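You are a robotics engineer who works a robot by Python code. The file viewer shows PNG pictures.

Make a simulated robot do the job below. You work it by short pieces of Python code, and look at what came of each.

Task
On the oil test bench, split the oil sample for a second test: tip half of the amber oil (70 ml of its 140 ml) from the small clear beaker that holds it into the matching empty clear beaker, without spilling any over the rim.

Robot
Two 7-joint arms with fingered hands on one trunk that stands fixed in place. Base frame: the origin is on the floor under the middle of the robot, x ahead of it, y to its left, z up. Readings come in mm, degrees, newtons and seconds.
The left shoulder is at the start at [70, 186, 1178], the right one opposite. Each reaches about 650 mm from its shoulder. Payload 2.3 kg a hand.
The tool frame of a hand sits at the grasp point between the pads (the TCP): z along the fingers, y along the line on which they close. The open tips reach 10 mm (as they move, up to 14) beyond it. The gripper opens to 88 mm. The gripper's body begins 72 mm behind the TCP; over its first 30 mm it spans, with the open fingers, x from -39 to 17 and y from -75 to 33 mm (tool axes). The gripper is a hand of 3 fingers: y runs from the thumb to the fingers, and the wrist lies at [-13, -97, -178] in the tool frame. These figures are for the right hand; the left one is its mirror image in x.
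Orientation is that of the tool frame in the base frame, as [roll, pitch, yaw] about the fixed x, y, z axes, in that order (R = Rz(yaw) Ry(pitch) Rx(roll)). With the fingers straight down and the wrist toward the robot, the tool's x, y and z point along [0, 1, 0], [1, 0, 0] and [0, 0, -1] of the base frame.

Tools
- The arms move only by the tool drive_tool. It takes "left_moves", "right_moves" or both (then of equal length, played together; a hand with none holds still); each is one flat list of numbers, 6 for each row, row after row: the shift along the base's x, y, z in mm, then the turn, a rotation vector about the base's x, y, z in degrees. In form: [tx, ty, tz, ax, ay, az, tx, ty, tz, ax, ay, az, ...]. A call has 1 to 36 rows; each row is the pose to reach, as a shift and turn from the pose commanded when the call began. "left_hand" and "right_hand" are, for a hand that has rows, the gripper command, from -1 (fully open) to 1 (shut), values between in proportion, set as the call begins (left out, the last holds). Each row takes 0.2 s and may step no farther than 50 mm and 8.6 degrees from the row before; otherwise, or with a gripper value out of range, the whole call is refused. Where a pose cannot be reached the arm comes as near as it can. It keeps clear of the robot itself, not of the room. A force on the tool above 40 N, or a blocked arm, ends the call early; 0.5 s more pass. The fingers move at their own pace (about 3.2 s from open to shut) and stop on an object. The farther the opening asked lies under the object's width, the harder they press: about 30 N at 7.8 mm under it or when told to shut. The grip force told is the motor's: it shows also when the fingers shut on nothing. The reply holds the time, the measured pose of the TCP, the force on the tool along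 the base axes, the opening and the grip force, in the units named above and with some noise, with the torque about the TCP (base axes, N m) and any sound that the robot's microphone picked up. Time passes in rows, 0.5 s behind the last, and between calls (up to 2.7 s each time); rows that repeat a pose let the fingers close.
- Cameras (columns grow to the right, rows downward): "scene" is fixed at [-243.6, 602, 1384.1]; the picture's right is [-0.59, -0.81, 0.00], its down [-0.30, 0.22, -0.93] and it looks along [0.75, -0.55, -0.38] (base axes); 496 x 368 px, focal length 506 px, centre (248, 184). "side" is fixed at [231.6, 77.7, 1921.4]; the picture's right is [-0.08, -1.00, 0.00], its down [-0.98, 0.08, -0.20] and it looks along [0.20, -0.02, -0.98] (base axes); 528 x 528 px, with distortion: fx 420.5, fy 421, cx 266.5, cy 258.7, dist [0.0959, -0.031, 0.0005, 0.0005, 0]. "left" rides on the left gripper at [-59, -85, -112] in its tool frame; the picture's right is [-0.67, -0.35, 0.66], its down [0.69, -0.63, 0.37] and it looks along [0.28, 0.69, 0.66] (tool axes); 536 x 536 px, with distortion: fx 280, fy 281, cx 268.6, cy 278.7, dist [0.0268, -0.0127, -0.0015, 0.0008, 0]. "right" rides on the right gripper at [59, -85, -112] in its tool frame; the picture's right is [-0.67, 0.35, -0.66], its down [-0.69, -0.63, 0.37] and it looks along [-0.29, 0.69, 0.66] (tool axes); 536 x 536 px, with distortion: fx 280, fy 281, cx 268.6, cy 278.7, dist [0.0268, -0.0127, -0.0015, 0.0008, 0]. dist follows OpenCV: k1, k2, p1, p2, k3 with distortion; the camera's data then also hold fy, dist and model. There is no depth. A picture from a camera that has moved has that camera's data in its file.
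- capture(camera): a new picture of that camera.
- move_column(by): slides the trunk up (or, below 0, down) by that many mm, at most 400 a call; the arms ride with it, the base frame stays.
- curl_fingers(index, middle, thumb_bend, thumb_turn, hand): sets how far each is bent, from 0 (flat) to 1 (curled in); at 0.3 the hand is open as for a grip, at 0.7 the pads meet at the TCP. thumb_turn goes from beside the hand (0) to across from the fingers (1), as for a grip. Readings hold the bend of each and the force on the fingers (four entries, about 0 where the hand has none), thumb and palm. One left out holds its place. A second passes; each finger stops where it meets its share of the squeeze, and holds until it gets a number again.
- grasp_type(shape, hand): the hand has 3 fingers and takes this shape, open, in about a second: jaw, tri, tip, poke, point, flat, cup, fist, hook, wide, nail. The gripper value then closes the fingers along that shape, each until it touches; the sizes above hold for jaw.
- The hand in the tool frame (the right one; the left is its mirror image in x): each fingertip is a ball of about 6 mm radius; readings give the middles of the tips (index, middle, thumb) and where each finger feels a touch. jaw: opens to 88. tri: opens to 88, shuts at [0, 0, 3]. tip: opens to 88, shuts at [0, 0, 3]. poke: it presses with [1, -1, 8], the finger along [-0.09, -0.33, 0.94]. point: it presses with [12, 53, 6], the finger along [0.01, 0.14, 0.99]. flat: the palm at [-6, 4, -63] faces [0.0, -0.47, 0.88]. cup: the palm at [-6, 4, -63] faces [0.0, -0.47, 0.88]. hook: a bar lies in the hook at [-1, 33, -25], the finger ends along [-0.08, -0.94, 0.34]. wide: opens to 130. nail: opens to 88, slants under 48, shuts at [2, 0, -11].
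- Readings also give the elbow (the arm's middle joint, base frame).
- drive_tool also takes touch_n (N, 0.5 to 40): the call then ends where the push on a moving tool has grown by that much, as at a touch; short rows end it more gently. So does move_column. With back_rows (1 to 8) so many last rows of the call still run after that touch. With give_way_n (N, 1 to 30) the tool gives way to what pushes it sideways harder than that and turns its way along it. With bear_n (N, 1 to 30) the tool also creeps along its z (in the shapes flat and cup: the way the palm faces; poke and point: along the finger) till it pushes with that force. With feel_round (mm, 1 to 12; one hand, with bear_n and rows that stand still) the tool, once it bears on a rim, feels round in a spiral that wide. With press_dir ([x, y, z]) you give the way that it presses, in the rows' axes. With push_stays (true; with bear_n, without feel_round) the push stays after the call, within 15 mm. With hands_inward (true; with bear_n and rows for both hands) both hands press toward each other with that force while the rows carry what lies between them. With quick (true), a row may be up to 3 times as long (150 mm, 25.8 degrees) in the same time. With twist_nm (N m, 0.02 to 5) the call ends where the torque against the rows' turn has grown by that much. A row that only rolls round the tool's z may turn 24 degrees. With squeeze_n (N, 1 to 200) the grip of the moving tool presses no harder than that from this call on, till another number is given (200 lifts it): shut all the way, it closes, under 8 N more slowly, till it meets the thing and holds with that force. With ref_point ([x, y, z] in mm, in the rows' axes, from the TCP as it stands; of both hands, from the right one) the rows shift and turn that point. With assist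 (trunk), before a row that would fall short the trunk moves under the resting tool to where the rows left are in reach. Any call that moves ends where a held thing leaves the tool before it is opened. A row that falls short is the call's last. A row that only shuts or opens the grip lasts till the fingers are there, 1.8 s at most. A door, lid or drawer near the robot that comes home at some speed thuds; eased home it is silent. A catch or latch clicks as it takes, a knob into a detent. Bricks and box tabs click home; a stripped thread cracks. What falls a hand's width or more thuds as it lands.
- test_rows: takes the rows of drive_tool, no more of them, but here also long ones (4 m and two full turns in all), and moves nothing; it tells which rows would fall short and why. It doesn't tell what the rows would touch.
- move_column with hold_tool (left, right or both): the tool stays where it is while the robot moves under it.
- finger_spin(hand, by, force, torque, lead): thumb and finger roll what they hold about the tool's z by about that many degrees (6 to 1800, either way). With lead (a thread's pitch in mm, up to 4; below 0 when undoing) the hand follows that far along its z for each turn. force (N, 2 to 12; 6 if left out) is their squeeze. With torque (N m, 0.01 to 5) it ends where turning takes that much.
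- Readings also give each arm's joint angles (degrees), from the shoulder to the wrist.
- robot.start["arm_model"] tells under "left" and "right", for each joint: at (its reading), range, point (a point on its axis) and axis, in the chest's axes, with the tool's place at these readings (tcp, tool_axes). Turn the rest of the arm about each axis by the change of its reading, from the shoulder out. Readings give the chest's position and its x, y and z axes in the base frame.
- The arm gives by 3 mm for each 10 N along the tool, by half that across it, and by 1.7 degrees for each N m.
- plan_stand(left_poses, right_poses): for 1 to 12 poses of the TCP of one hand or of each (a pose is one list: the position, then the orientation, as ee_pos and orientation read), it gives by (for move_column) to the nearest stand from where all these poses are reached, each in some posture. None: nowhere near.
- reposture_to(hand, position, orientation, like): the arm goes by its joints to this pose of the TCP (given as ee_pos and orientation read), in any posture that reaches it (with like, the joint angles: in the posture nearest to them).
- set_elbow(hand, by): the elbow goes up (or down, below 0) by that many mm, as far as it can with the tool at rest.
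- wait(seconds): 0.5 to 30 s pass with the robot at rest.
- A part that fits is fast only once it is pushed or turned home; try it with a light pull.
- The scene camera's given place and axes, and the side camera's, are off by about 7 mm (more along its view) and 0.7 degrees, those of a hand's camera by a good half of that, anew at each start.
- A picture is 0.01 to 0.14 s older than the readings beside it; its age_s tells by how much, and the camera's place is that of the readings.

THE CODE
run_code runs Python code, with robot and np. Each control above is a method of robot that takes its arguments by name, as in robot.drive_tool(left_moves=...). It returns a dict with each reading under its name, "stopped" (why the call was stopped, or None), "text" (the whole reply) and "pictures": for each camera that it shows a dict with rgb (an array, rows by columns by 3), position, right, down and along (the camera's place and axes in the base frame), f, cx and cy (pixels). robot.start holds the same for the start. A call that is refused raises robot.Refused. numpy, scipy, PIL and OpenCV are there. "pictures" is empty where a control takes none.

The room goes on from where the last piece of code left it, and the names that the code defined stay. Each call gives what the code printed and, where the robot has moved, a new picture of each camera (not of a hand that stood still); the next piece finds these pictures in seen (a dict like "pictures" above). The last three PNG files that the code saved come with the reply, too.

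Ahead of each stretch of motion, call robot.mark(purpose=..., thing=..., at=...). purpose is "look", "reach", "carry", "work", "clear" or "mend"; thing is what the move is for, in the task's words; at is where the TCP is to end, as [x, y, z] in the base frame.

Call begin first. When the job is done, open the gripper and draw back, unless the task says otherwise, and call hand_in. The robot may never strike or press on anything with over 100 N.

Request:
begin()

```text
The code runs in /workdir/runs/start0.
t: 0.0
left_ee_pos: [287.5, 351.9, 1207.6]
left_orientation: [-180.0, -0.1, 90.0]
left_wrist_force: [0.0, 0.3, 0.9]
left_ft_torque: [-0.04, -0.01, 0.01]
left_grip_width: 87.7
left_gripper_force: 0.1
left_shape: jaw
left_bend: [0.3, 0.3, 0.3, 0.97]
left_finger forces: [0.1, 0.0, 0.0, 0.0, 0.0, 0.0]
left_fingertips: [[-5.1, 48.1, 1.6], [9.0, 50.9, 2.5], [-0.2, -50.0, 0.4]]
left_joint angles: [156.5, -13.8, -84.0, 107.6, -117.7, 83.0, 89.4]
left_elbow: [162.4, 154.2, 1385.9]
right_ee_pos: [344.2, -262.4, 1235.5]
right_orientation: [-179.8, -0.1, 90.0]
right_wrist_force: [-0.3, 0.4, 0.1]
right_ft_torque: [0.02, 0.0, -0.02]
right_grip_width: 87.5
right_gripper_force: 0.1
right_shape: jaw
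right_bend: [0.3, 0.3, 0.3, 0.97]
right_finger forces: [0.0, 0.0, 0.0, 0.0, 0.0, 0.1]
right_fingertips: [[5.1, 48.9, 2.1], [-9.5, 50.3, 2.6], [0.0, -49.7, 0.4]]
right_joint angles: [148.4, 66.4, 84.1, 104.5, 101.7, 101.0, -141.2]
right_elbow: [131.0, -387.1, 1271.6]
trunk travel left (down, up): [-736.0, 104.0]
chest position: [3.7, -0.9, 1178.1]
chest axes: [[1.0, 0.0002, -0.003], [-0.0002, 1.0, 0.0008], [0.003, -0.0008, 1.0]]
at 0 s; pictures: scene, right, left, side
```

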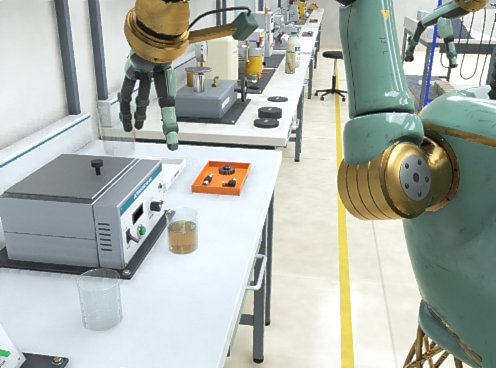

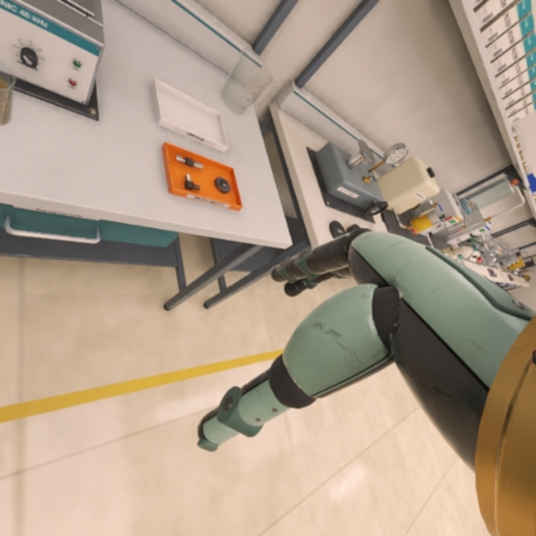

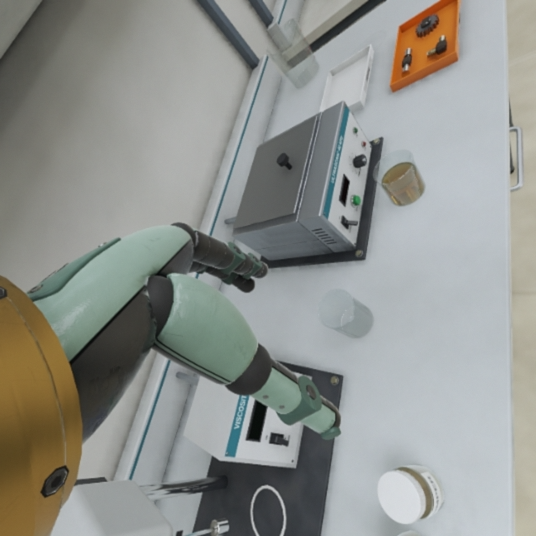

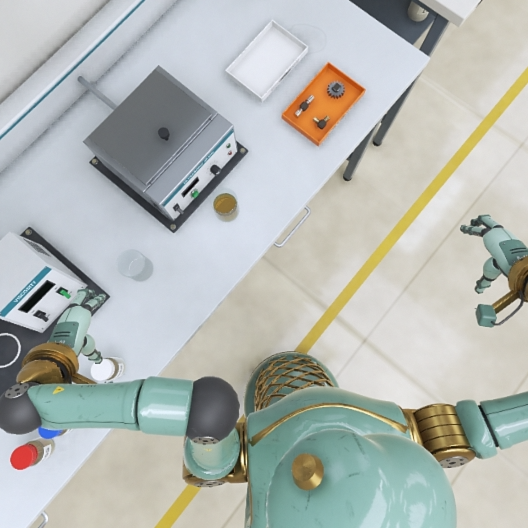

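```python
from PIL import Image
import cv2, json
S=robot.start
print(S.keys())
for k,p in S['pictures'].items():
    print(k,{a:(b if a!='rgb' else b.shape) for a,b in p.items()})
print(S['arm_model'])
def crop(p,box,s,name):
    im=Image.fromarray(np.array(p['rgb']).astype(np.uint8)).crop(box)
    im=im.resize((im.width*s,im.height*s),Image.BICUBIC); im.save(name); return im
P=S['pictures']
crop(P['scene'],(60,190,220,340),6,'a.png')
crop(P['left'],(300,130,450,350),5,'b.png')
crop(P['side'],(100,170,260,300),6,'c.png')
```

```text
dict_keys(['stopped', 'text', 't', 'left_ee_pos', 'left_orientation', 'left_wrist_force', 'left_ft_torque', 'left_grip_width', 'left_gripper_force', 'left_shape', 'left_bend', 'left_finger forces', 'left_fingertips', 'left_joint angles', 'left_elbow', 'right_ee_pos', 'right_orientation', 'right_wrist_force', 'right_ft_torque', 'right_grip_width', 'right_gripper_force', 'right_shape', 'right_bend', 'right_finger forces', 'right_fingertips', 'right_joint angles', 'right_elbow', 'trunk travel left (down, up)', 'chest position', 'chest axes', 'pictures', 'arm_model'])
scene {'position': array([-243.6,  602. , 1384.1]), 'right': array([-0.5928, -0.8054,  0.    ]), 'down': array([-0.3033,  0.2232, -0.9264]), 'along': array([ 0.7461, -0.5491, -0.3766]), 'f': 505.5, 'cx': 248.0, 'cy': 184.0, 'age_s': 0.065, 'rgb': (368, 496, 3)}
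right {'position': array([ 259.3, -205. , 1347.6]), 'right': array([ 0.3478, -0.6715,  0.6544]), 'down': array([-0.6302, -0.6842, -0.3671]), 'along': array([ 0.6941, -0.2848, -0.6611]), 'f': 280.0, 'cx': 268.6, 'cy': 278.7, 'fy': 281.0, 'dist': array([ 0.0268, -0.0127, -0.0015,  0.0008,  0.    ]), 'model': 'radial', 'age_s': 0.019, 'rgb': (536, 536, 3)}
left {'position': array([ 203.2,  293.3, 1319.3]), 'right': array([-0.3487, -0.6681, -0.6574]), 'down': array([-0.6288,  0.6868, -0.3644]), 'along': array([ 0.695 ,  0.2863, -0.6596]), 'f': 280.0, 'cx': 268.6, 'cy': 278.7, 'fy': 281.0, 'dist': array([ 0.0268, -0.0127, -0.0015,  0.0008,  0.    ]), 'model': 'radial', 'age_s': 0.05, 'rgb': (536, 536, 3)}
side {'position': array([ 231.6,   77.7, 1921.4]), 'right': array([-0.0807, -0.9967,  0.    ]), 'down': array([-0.9759,  0.079 , -0.2033]), 'along': array([ 0.2026, -0.0164, -0.9791]), 'f': 420.5, 'cx': 266.5, 'cy': 258.7, 'fy': 421.0, 'dist': array([ 0.0959, -0.031 ,  0.0005,  0.0005,  0.    ]), 'model': 'radial', 'age_s': 0.066, 'rgb': (528, 528, 3)}
{'left': {'at': [156.53, -13.79, -83.97, 107.64, -117.72, 83.04, 89.37], 'range': [[-66.0, 170.0], [-23.0, 147.0], [-147.0, 147.0], [2.0, 144.0], [-164.0, 164.0], [-115.0, 115.0], [-172.0, 172.0]], 'point': [[66.5, 133.1, -0.2], [66.5, 186.9, -0.2], [92.8, 170.5, 61.0], [158.7, 154.7, 207.9], [172.9, 223.3, 221.8], [182.2, 365.9, 207.0], [215.5, 365.9, 163.2]], 'axis': [[0.0, -1.0, 0.0008], [-0.9185, 0.0003, 0.3955], [-0.3841, 0.2376, -0.8922], [-0.9035, 0.1023, 0.4162], [-0.0649, -0.9925, 0.1032], [-0.7953, -0.011, -0.6061], [-0.6062, 0.0002, 0.7953]], 'slides': [False, False, False, False, False, False, False], 'tcp': [280.0, 353.2, 29.7], 'tool_axes': [[0.0001, 1.0, -0.0002], [1.0, -0.0001, 0.0055], [0.0055, -0.0002, -1.0]]},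 'right': {'at': [148.35, 66.43, 84.12, 104.49, 101.7, 101.01, -141.21], 'range': [[-66.0, 170.0], [-23.0, 147.0], [-147.0, 147.0], [2.0, 144.0], [-164.0, 164.0], [-115.0, 115.0], [-172.0, 172.0]], 'point': [[66.5, -131.3, 0.0], [66.5, -185.0, 0.1], [80.8, -247.9, 23.5], [127.2, -385.5, 94.9], [168.4, -362.1, 148.3], [239.3, -273.8, 236.7], [272.6, -273.8, 192.9]], 'axis': [[0.0, -1.0, 0.0008], [0.8529, -0.0004, -0.5221], [0.2088, -0.9163, 0.3418], [-0.7994, 0.0414, 0.5994], [0.4932, 0.6149, 0.6153], [-0.4981, 0.7795, -0.3798], [0.6058, -0.0005, -0.7956]], 'slides': [False, False, False, False, False, False, False], 'tcp': [337.1, -261.2, 59.3], 'tool_axes': [[0.0005, 1.0, -0.0003], [1.0, -0.0005, 0.0051], [0.0051, -0.0003, -1.0]]}}
at 0 s; pictures: a.png, b.png, c.png
```

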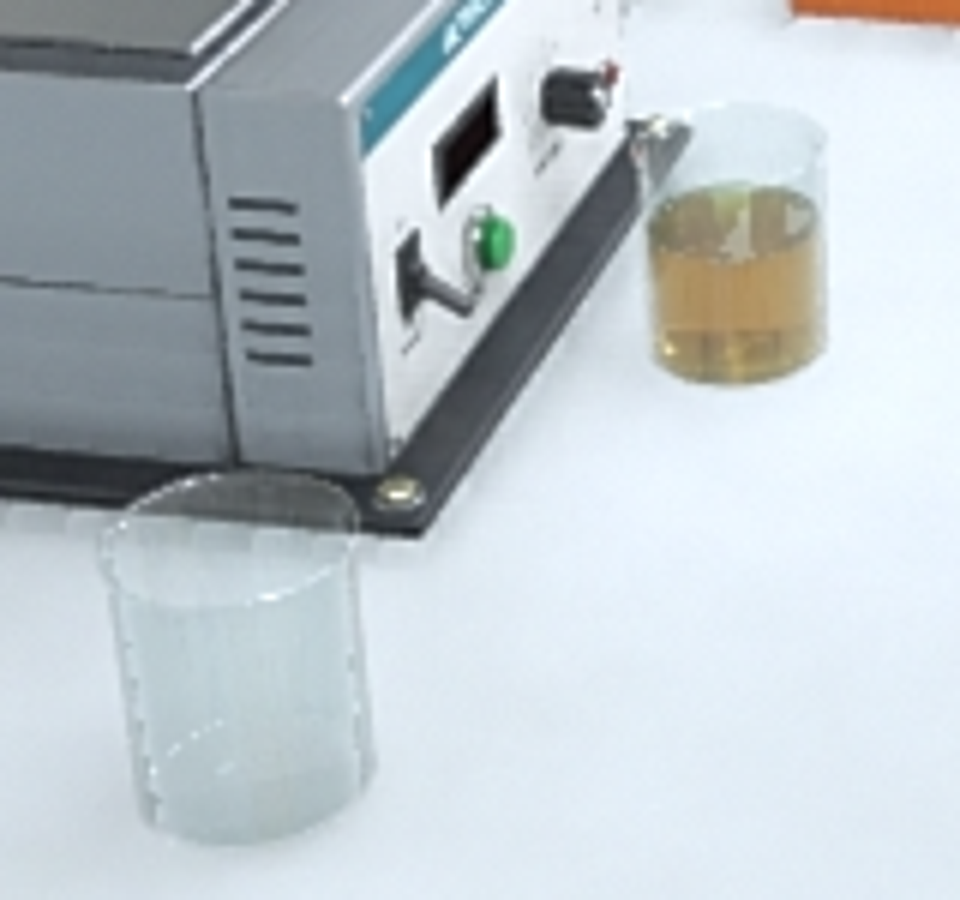

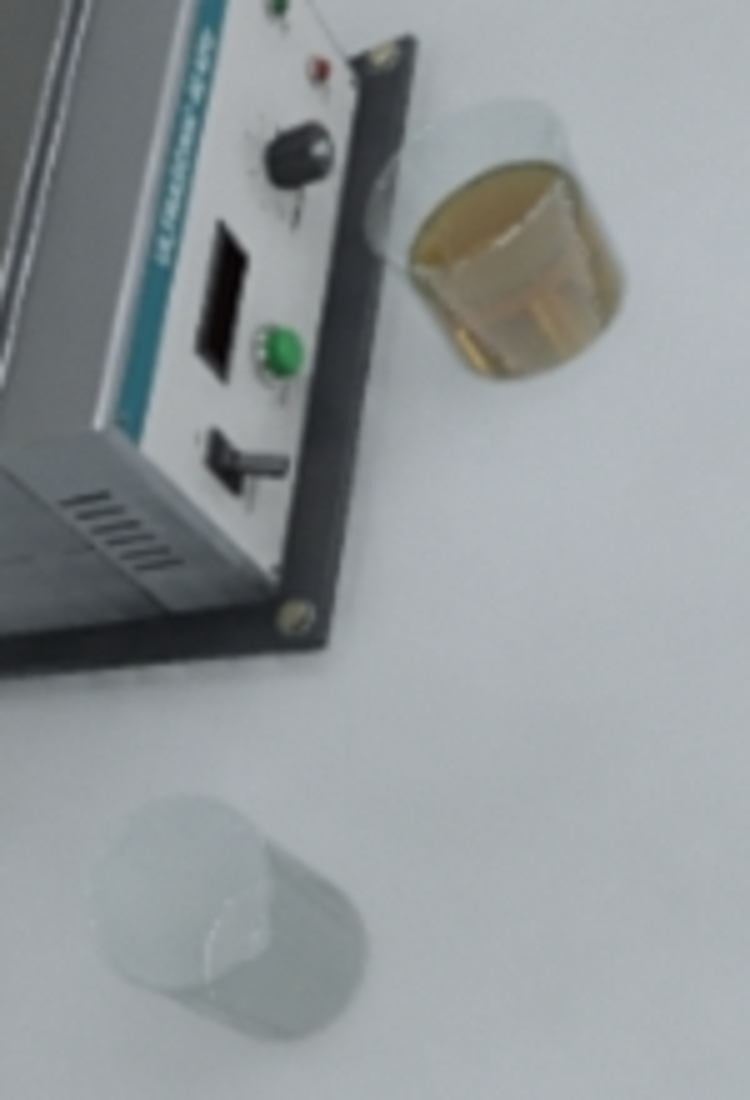

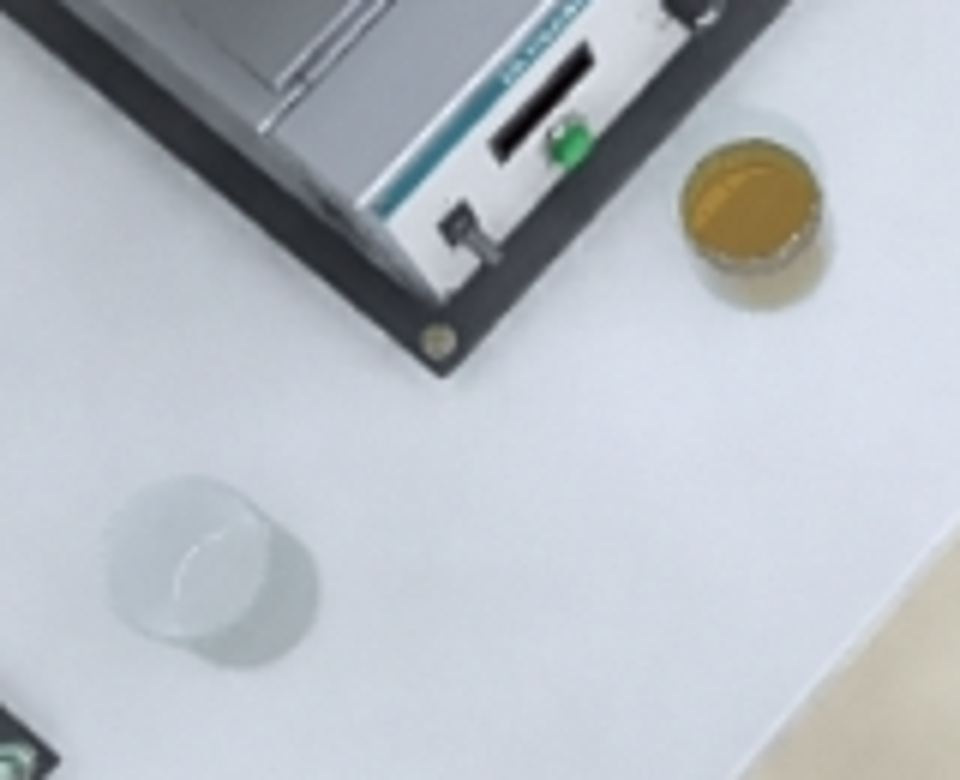

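```python
def avgcap(cam,n=8):
    ps=[robot.capture(camera=cam)['pictures'][cam] for i in range(n)]
    p=dict(ps[-1]); p['rgb']=np.mean([q['rgb'].astype(float) for q in ps],0)
    for k in ['position','right','down','along']:
        p[k]=np.mean([q[k] for q in ps],0)
    return p
def Kd(p):
    K=np.array([[p['f'],0,p['cx']],[0,p.get('fy',p['f']),p['cy']],[0,0,1.]])
    return K,np.array(p.get('dist',np.zeros(5)),float)
def Rc(p):
    R=np.array([p['right'],p['down'],p['along']],float)
    u,s,vt=np.linalg.svd(R); return u@vt
def proj(p,X):
    X=np.atleast_2d(np.array(X,float)); K,d=Kd(p)
    Xc=(X-p['position'])@Rc(p).T
    uv,_=cv2.projectPoints(Xc,np.zeros(3),np.zeros(3),K,d); return uv.reshape(-1,2)
def ray(p,uv):
    K,d=Kd(p)
    n=cv2.undistortPoints(np.array(uv,float).reshape(-1,1,2),K,d).reshape(2)
    v=Rc(p).T@np.array([n[0],n[1],1]); return np.array(p['position'],float),v/np.linalg.norm(v)
def tri(obs):
    A=np.zeros((3,3));b=np.zeros(3)
    rs=[ray(p,uv) for p,uv in obs]
    for o,v in rs:
        M=np.eye(3)-np.outer(v,v);A+=M;b+=M@o
    X=np.linalg.solve(A,b)
    return X,[round(float(np.linalg.norm(np.cross(X-o,v))),1) for o,v in rs]
def onz(p,uv,z):
    o,v=ray(p,uv); return o+v*(z-o[2])/v[2]
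A={c:avgcap(c) for c in ['scene','side','left','right']}
def crop(p,box,s,name,gain=None):
    a=np.array(p['rgb'],float)[box[1]:box[3],box[0]:box[2]]
    if gain: a=(a-gain[0])*255/(gain[1]-gain[0])
    a=cv2.resize(a,None,fx=s,fy=s,interpolation=cv2.INTER_CUBIC)
    im=Image.fromarray(np.clip(a,0,255).astype(np.uint8))
    if name: im.save(name)
    return im
crop(A['scene'],(0,100,300,368),4,'a.png')
crop(A['left'],(230,0,536,420),3,'b.png')
crop(A['side'],(60,0,400,330),4,'c.png')
print(robot.capture(camera='side')['t'])
```

```text
Traceback (most recent call last):
  File "code2", line 42, in <module>
    print(robot.capture(camera='side')['t'])
          ~~~~~~~~~~~~~~~~~~~~~~~~~~~~^^^^^
KeyError: 't'
at 0 s; pictures: a.png, b.png, c.png
```

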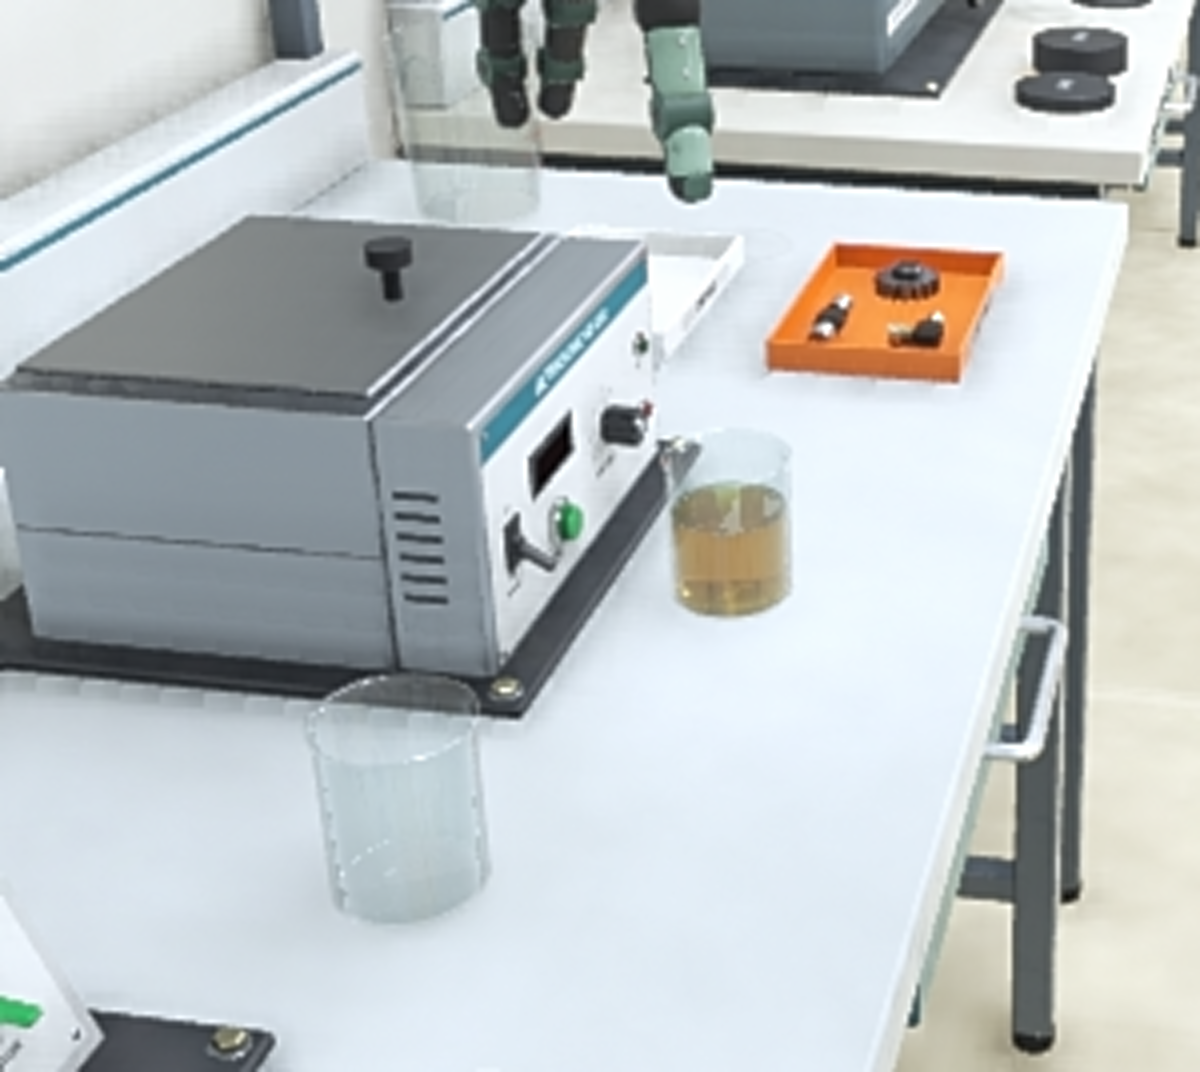

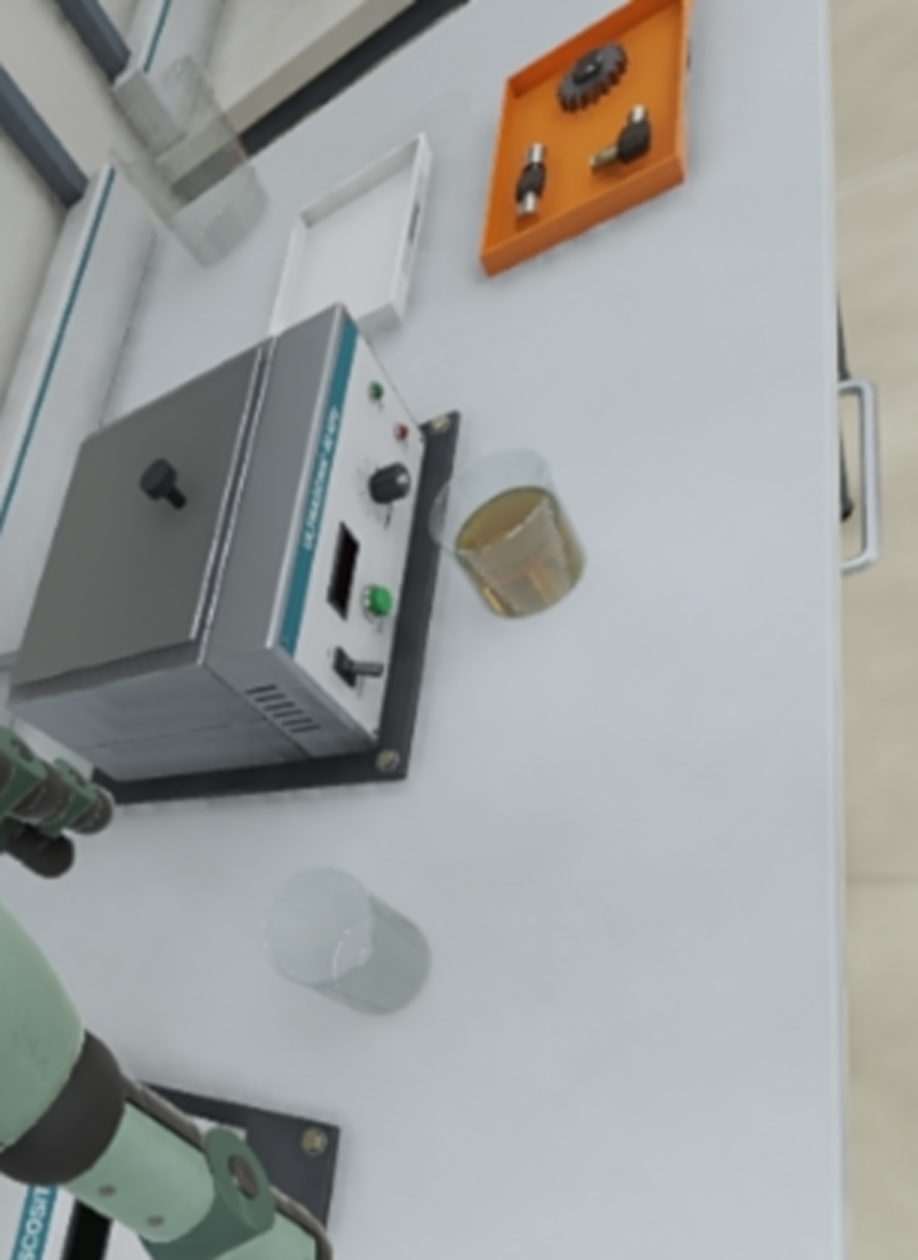

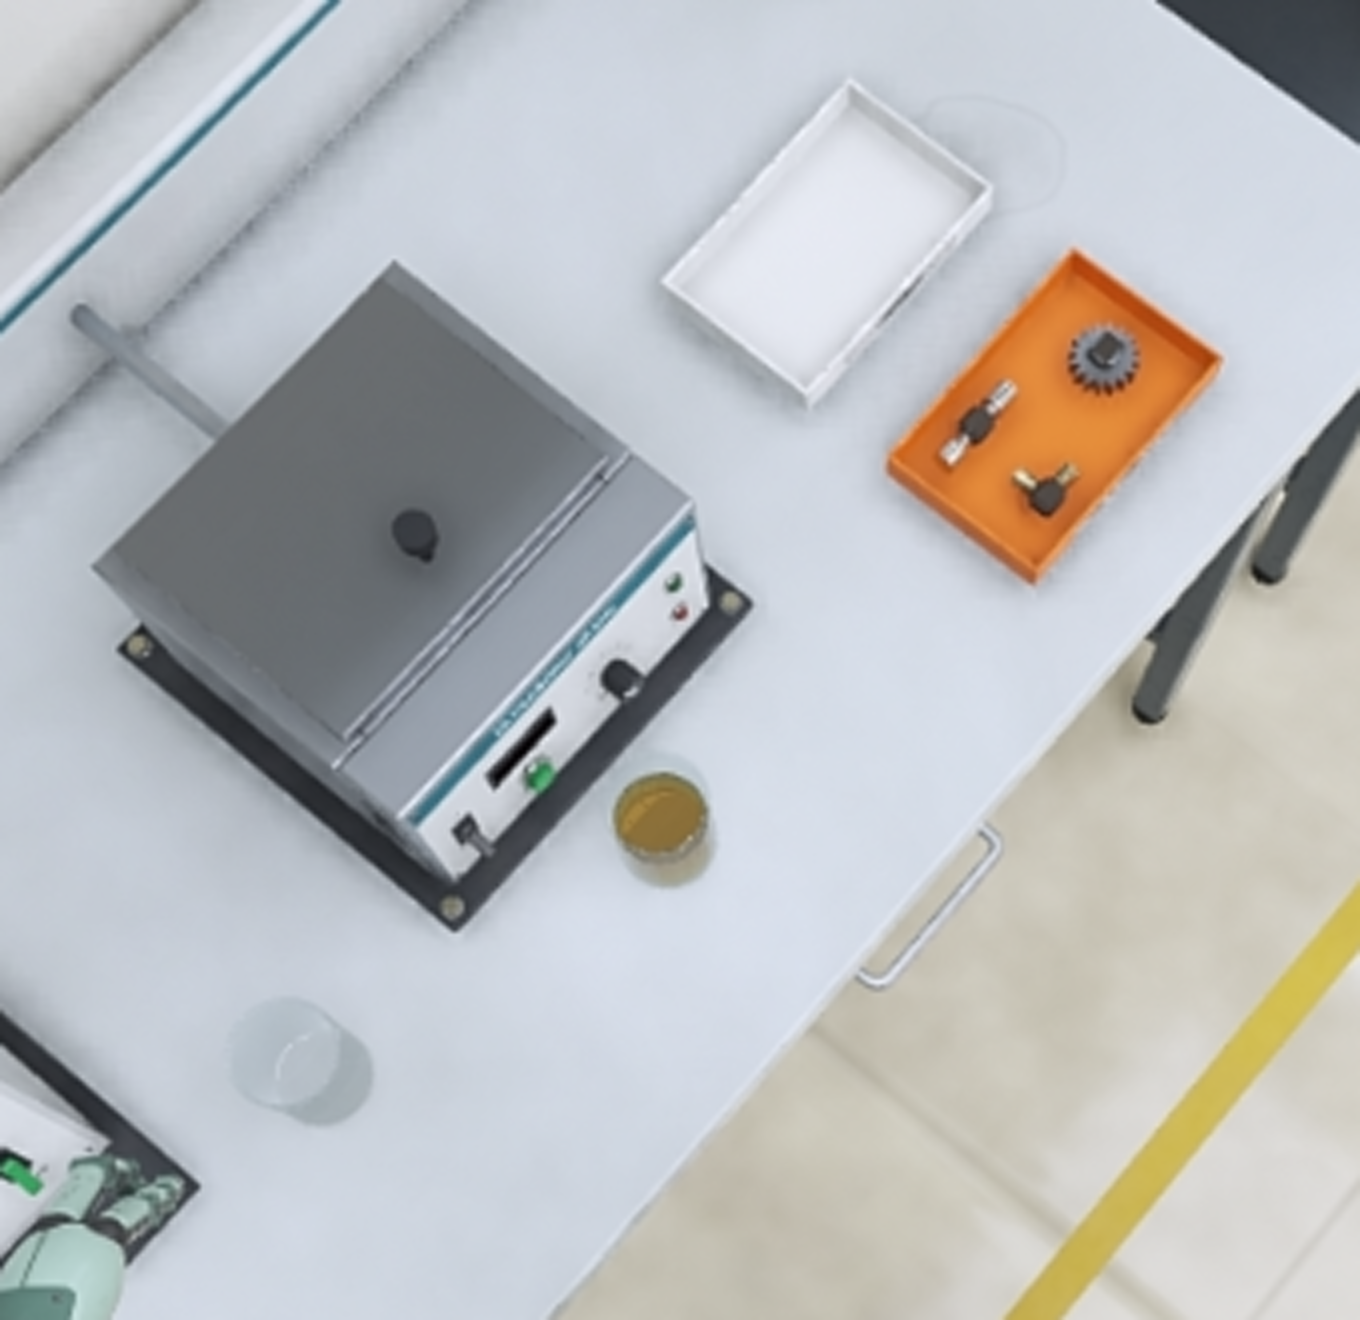

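```python
crop(A['right'],(0,0,320,320),4,'a.png')
crop(A['side'],(440,190,528,340),8,'b.png')
crop(A['side'],(20,260,160,400),8,'c.png')
```

```text
at 0 s; pictures: a.png, b.png, c.png
```

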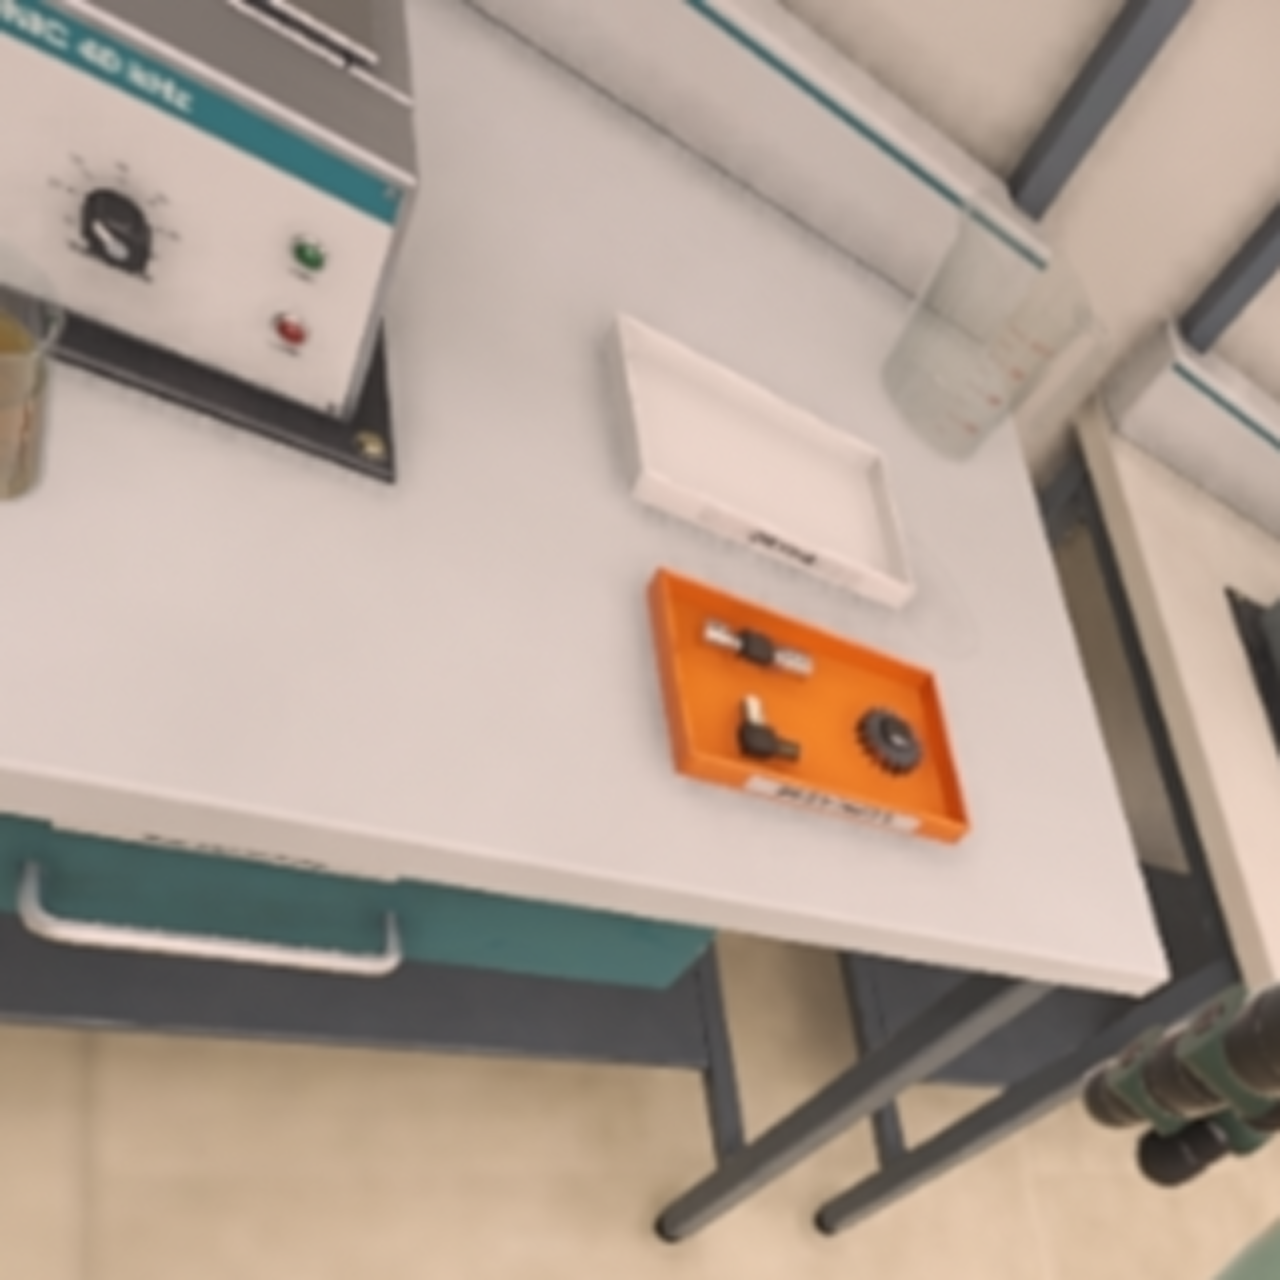

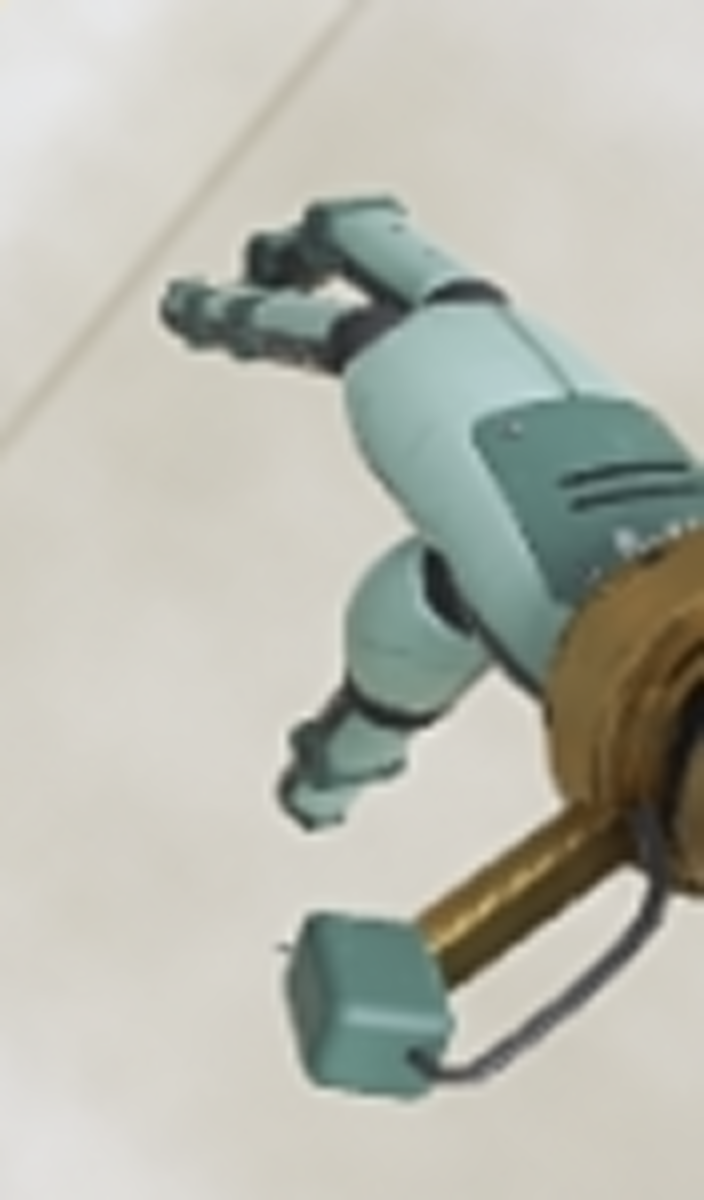

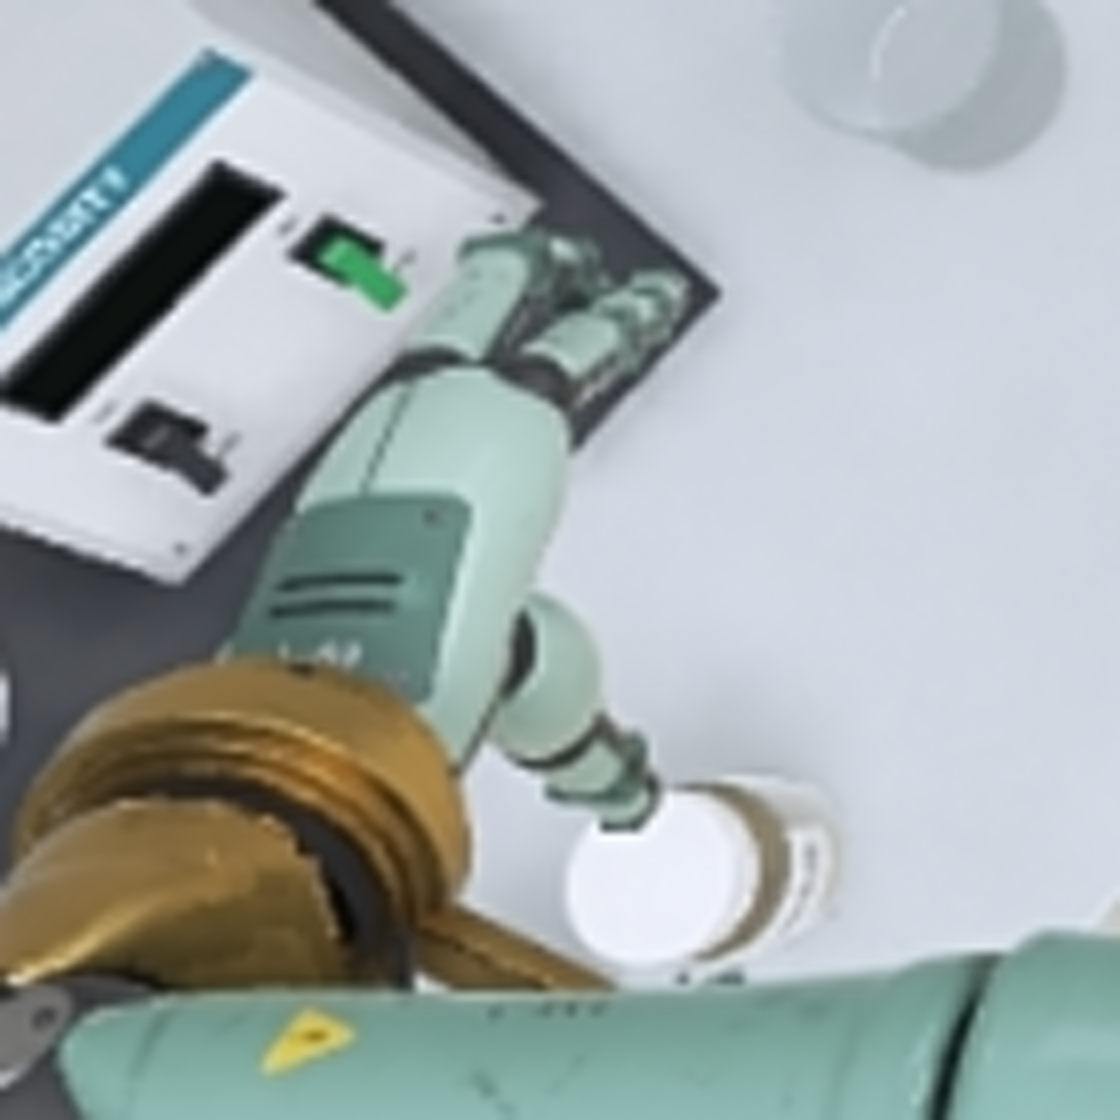

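```python
from scipy.optimize import least_squares
from scipy.spatial.transform import Rotation as Rot
L={'scene':((0,100),4,dict(A=(506,688),B=(677,446),C=(230,1040),gl=(640,343),rl=(648,408),gb=(571,521),kn=(389,247),t1=(768,342),t2=(963,349),t3=(836,244),t4=(1004,253),gear=(908,268),lid=(246,217),m1=(471,428),m2=(645,241),tc=(1127,204))),
'left':((230,0),3,dict(A=(387,761),B=(440,424),C=(314,1140),gl=(375,391),rl=(401,432),gb=(380,601),kn=(157,477),t1=(482,258),t2=(681,152),t3=(508,78),gear=(590,68),lid=(85,440),m1=(274,645),m2=(339,304))),
'side':((60,0),4,dict(A=(452,907),B=(730,602),gl=(673,581),rl=(680,612),gb=(541,776),kn=(414,531),t1=(889,464),t2=(1033,577),t3=(1074,250),t4=(1221,358),gear=(1107,347),lid=(395,262),m1=(400,815),m2=(692,502))),
'right':((0,0),4,dict(B=(370,445),gl=(309,254),rl=(290,328),t1=(660,570),t2=(690,750),t3=(932,672),t4=(968,826),gear=(897,733),m2=(412,182),tc=(1168,976)))}
OBS={c:{k:np.array(o)+np.array(v)/s for k,v in d.items()} for c,(o,s,d) in L.items()}
names=sorted({k for c in OBS for k in OBS[c]})
X0={}
for k in names:
    X0[k],e=tri([(A[c],OBS[c][k]) for c in OBS if k in OBS[c]]); print(k,X0[k].round(1),e)
def Rtool(r,h): return Rot.from_euler('xyz',r[h+'_orientation'],degrees=True).as_matrix()
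def tips(r,h): return np.array(r[h+'_fingertips'])@Rtool(r,h).T+r[h+'_ee_pos']
tl=tips(S,'left'); tr=tips(S,'right')
print('scene',(proj(A['scene'],tl)-[0,100])*4)
print('side l',(proj(A['side'],tl)-[20,260])*8)
print('side r',(proj(A['side'],tr)-[440,190])*8)
print('left',(proj(A['left'],tl)-[230,0])*3)
print('right',(proj(A['right'],tr))*4)
```

```text
A [552.7 297.7 867.1] [4.2, 4.4, 3.2]
B [750.7 102.4 860.4] [6.4, 4.6, 3.5, 4.7]
C [390.6 476.1 867.7] [3.4, 3.4]
gb [622.1 229.6 905.2] [3.9, 5.3, 2.6]
gear [ 907.6 -168.1  866.7] [7.9, 8.3, 6.6, 5.7]
gl [726.8 134.3 941.9] [7.0, 4.6, 3.6, 5.7]
kn [ 723.6  272.6 1031.3] [5.5, 7.1, 2.1]
lid [920.7 286.  994.5] [7.7, 8.1, 1.8]
m1 [569.4 296.1 994.7] [4.4, 5.9, 2.1]
m2 [750.  117.  992.3] [7.6, 5.3, 4.0, 6.0]
rl [725.  133.8 902.9] [6.2, 4.9, 3.6, 4.8]
t1 [838.1 -12.2 869.8] [7.4, 5.7, 2.8, 4.1]
t2 [ 745.  -102.   874.6] [6.6, 5.9, 2.8, 3.6]
t3 [ 981.4 -152.9  869.6] [5.9, 5.8, 5.3, 5.1]
t4 [ 890.2 -242.9  873.1] [2.6, 4.8, 7.0]
tc [ 968.  -430.4  854.1] [2.7, 2.7]
scene [[556.21080685 122.08590703]
 [511.03770635 130.20591939]
 [691.79586558 199.84560209]]
side l [[656.50436509 300.35560332]
 [589.19418174 293.38977788]
 [625.61120277 783.81473203]]
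side r [[157.02075887 337.01895958]
 [226.63506838 325.42282489]
 [275.4827817  805.43057689]]
left [[  81.55050992  811.94568458]
 [  39.00963767  849.62253148]
 [ 283.6354667  1275.57218034]]
right [[1115.99850884 1074.54764851]
 [1173.77976496 1131.082076  ]
 [ 852.34872848 1686.93846533]]
at 0 s; pictures: none, as the robot has not moved
```

```python
def show(p,box,s,name,curves=[],pts=[],gain=None):
    im=np.array(crop(p,box,s,None,gain))
    for X,col in curves:
        uv=(proj(p,X)-box[:2])*s
        for q in uv: cv2.circle(im,(int(round(q[0])),int(round(q[1]))),1,col,-1)
    for X,col in pts:
        uv=(proj(p,X)-box[:2])*s
        for q in uv: cv2.drawMarker(im,(int(round(q[0])),int(round(q[1]))),col,cv2.MARKER_CROSS,10,1)
    if name: Image.fromarray(im).save(name)
    return im
def ball(p,c,r=6):
    v=c-p['position'];v/=np.linalg.norm(v);a=np.cross(v,[0,0,1.]);a/=np.linalg.norm(a);b=np.cross(v,a)
    t=np.linspace(0,2*np.pi,40)[:,None];return c+r*(np.cos(t)*a+np.sin(t)*b)
show(A['scene'],(110,100,200,160),10,'a.png',[(ball(A['scene'],c),(255,0,0)) for c in tl])
show(A['left'],(210,230,360,450),5,'b.png',[(ball(A['left'],c),(255,0,0)) for c in tl])
_=show(A['right'],(180,240,330,460),5,'c.png',[(ball(A['right'],c),(255,0,0)) for c in tr])
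```

```text
at 0 s; pictures: a.png, b.png, c.png
```

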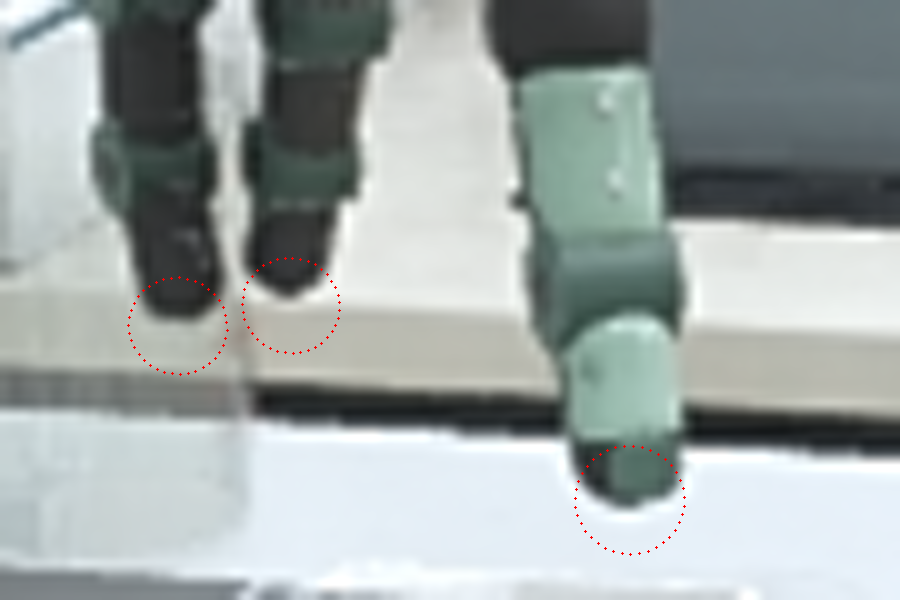

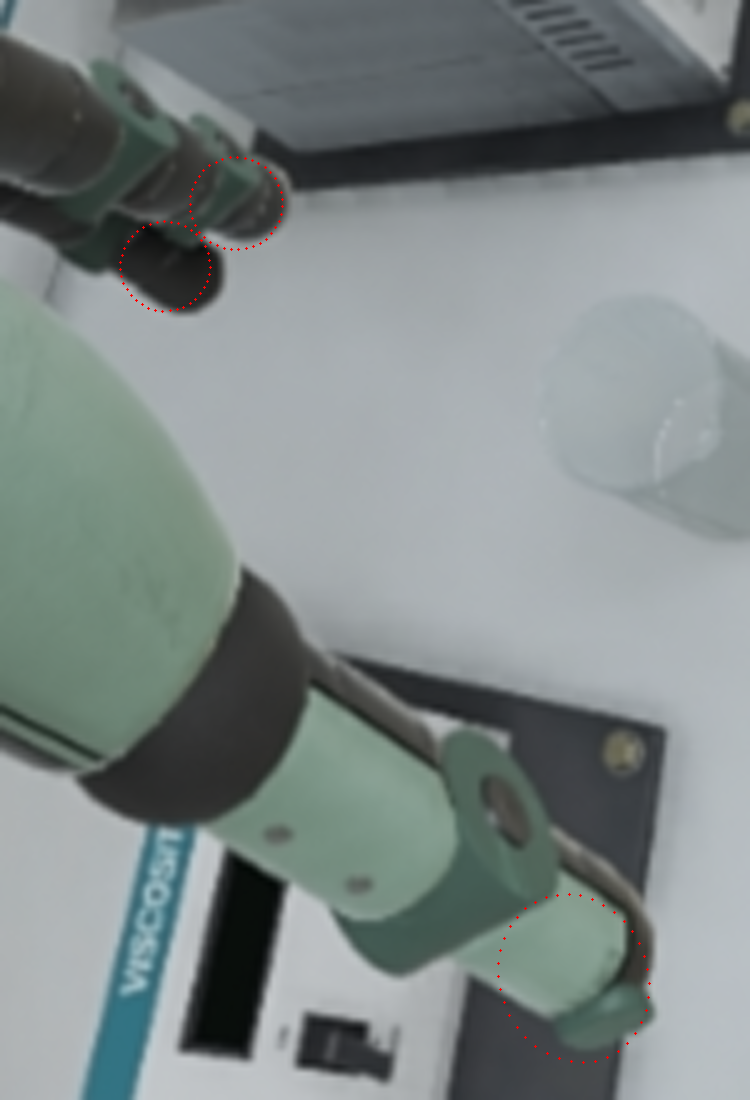

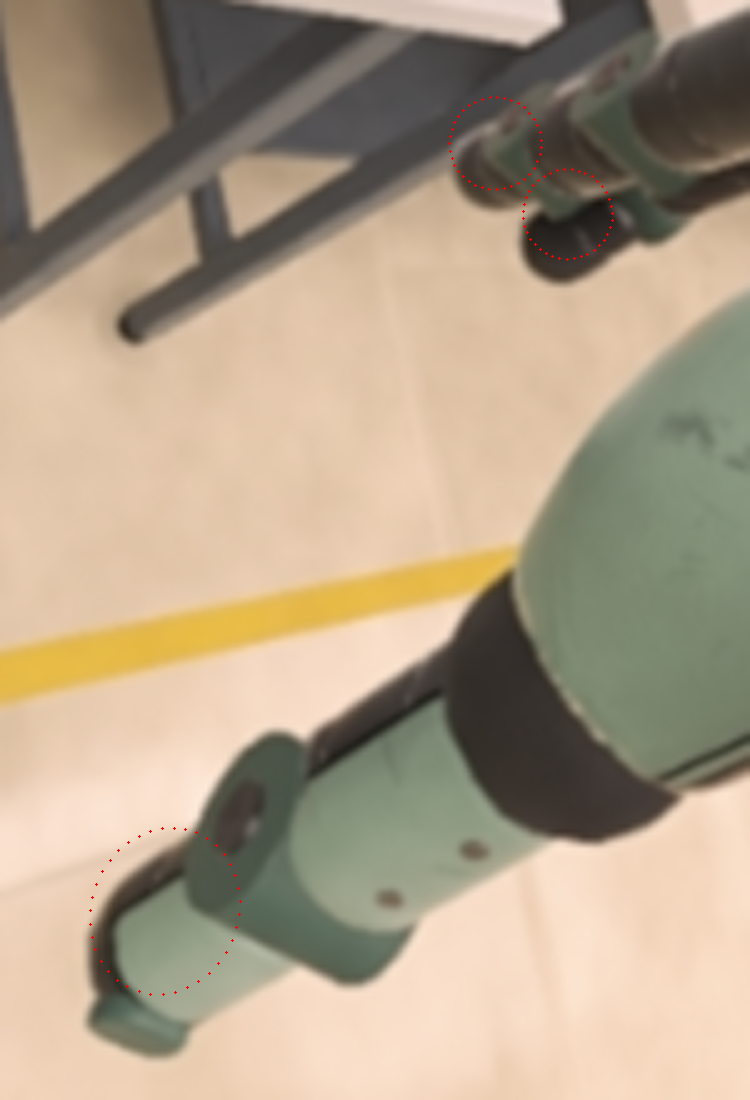

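```python
FO=[('scene',tl[0],(110+29.0,100+25.2),1),('scene',tl[1],(110+17.8,100+27.7),1),('scene',tl[2],(110+62.7,100+45.2),1),
('left',tl[0],(210+247/5,230+198/5),1.5),('left',tl[1],(210+182/5,230+271/5),1.5),('left',tl[2],(210+578/5,230+950/5),2.5),
('right',tr[0],(180+497/5,240+166/5),1.5),('right',tr[1],(180+563/5,240+239/5),1.5),('right',tr[2],(180+165/5,240+945/5),2.5),
('side',tr[0],(440+185/8,190+307/8),1.5),('side',tr[2],(440+308/8,190+790/8),1.5),('side',tl[0],(20+660/8,260+295/8),1.5),('side',tl[2],(20+632/8,260+785/8),1.5)]
cams=['scene','side','left','right']
def adj(p,d):
    q=dict(p); R=Rc(p)
    q['position']=p['position']+R.T@d[:3]
    R2=Rot.from_rotvec(np.radians(d[3:])).as_matrix().T@R
    q['right'],q['down'],q['along']=R2; return q
def res(x):
    D={c:x[6*i:6*i+6] for i,c in enumerate(cams)}; X=dict(zip(names,x[24:].reshape(-1,3)))
    r=[]
    for c in cams:
        q=adj(A[c],D[c]); s=1 if c in('scene','side') else .55
        r+=list(D[c]/(s*np.array([4,4,7,.45,.45,.45])))
        ks=list(OBS[c]); r+=list(((proj(q,[X[k] for k in ks])-np.array([OBS[c][k] for k in ks]))/0.5).ravel())
        for cc,Xf,uv,sg in FO:
            if cc==c: r+=list((proj(q,Xf)[0]-uv)/sg)
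    return np.array(r)
sol=least_squares(res,np.r_[np.zeros(24),np.array([X0[k] for k in names]).ravel()],loss='soft_l1')
D={c:sol.x[6*i:6*i+6] for i,c in enumerate(cams)}; XL=dict(zip(names,sol.x[24:].reshape(-1,3)))
for c in cams: print(c,D[c].round(2))
for k in names: print(k,XL[k].round(1))
print(np.sqrt(np.mean(sol.fun**2)),np.abs(sol.fun).max())
B={c:adj(A[c],D[c]) for c in cams}
im1=crop(A['scene'],(70,255,130,340),12,None,(130,255));im2=crop(A['scene'],(155,190,215,275),12,None,(60,255))
Image.fromarray(np.hstack([im1,im2])).save('a.png')
im1=crop(A['left'],(312,280,382,350),10,None,(120,200));im2=crop(A['left'],(365,142,435,212),10,None,(40,210))
Image.fromarray(np.hstack([im1,im2])).save('b.png')
im1=crop(A['side'],(112,242,160,290),14,None,(150,240));im2=crop(A['side'],(200,180,248,228),14,None,(100,240))
Image.fromarray(np.hstack([im1,im2])).save('c.png')
```

```text
scene [ 0.33  1.31  6.62 -0.28 -0.1  -0.59]
side [ 2.03  1.51  6.68 -0.08 -0.34  0.17]
left [-1.24 -0.09 -4.1  -0.04 -0.12 -0.18]
right [ 0.32 -3.49 -1.28 -0.12 -0.02  0.24]
A [552.4 299.3 862.8]
B [750.5 104.5 858.8]
C [389.8 476.6 862.7]
gb [621.7 231.2 901.1]
gear [ 906.4 -165.1  865.1]
gl [726.8 136.3 940.2]
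kn [ 723.8  274.2 1027. ]
lid [920.5 288.2 989.7]
m1 [569.7 297.5 990.3]
m2 [750.1 119.1 990.3]
rl [725.2 136.1 901.1]
t1 [839.1 -10.2 867.4]
t2 [744.5 -99.5 873.2]
t3 [ 979.5 -150.1  868.9]
t4 [ 890.9 -239.9  867.4]
tc [ 983.5 -435.9  841.8]
0.580447767139888 2.432658436803422
at 0 s; pictures: a.png, b.png, c.png
```

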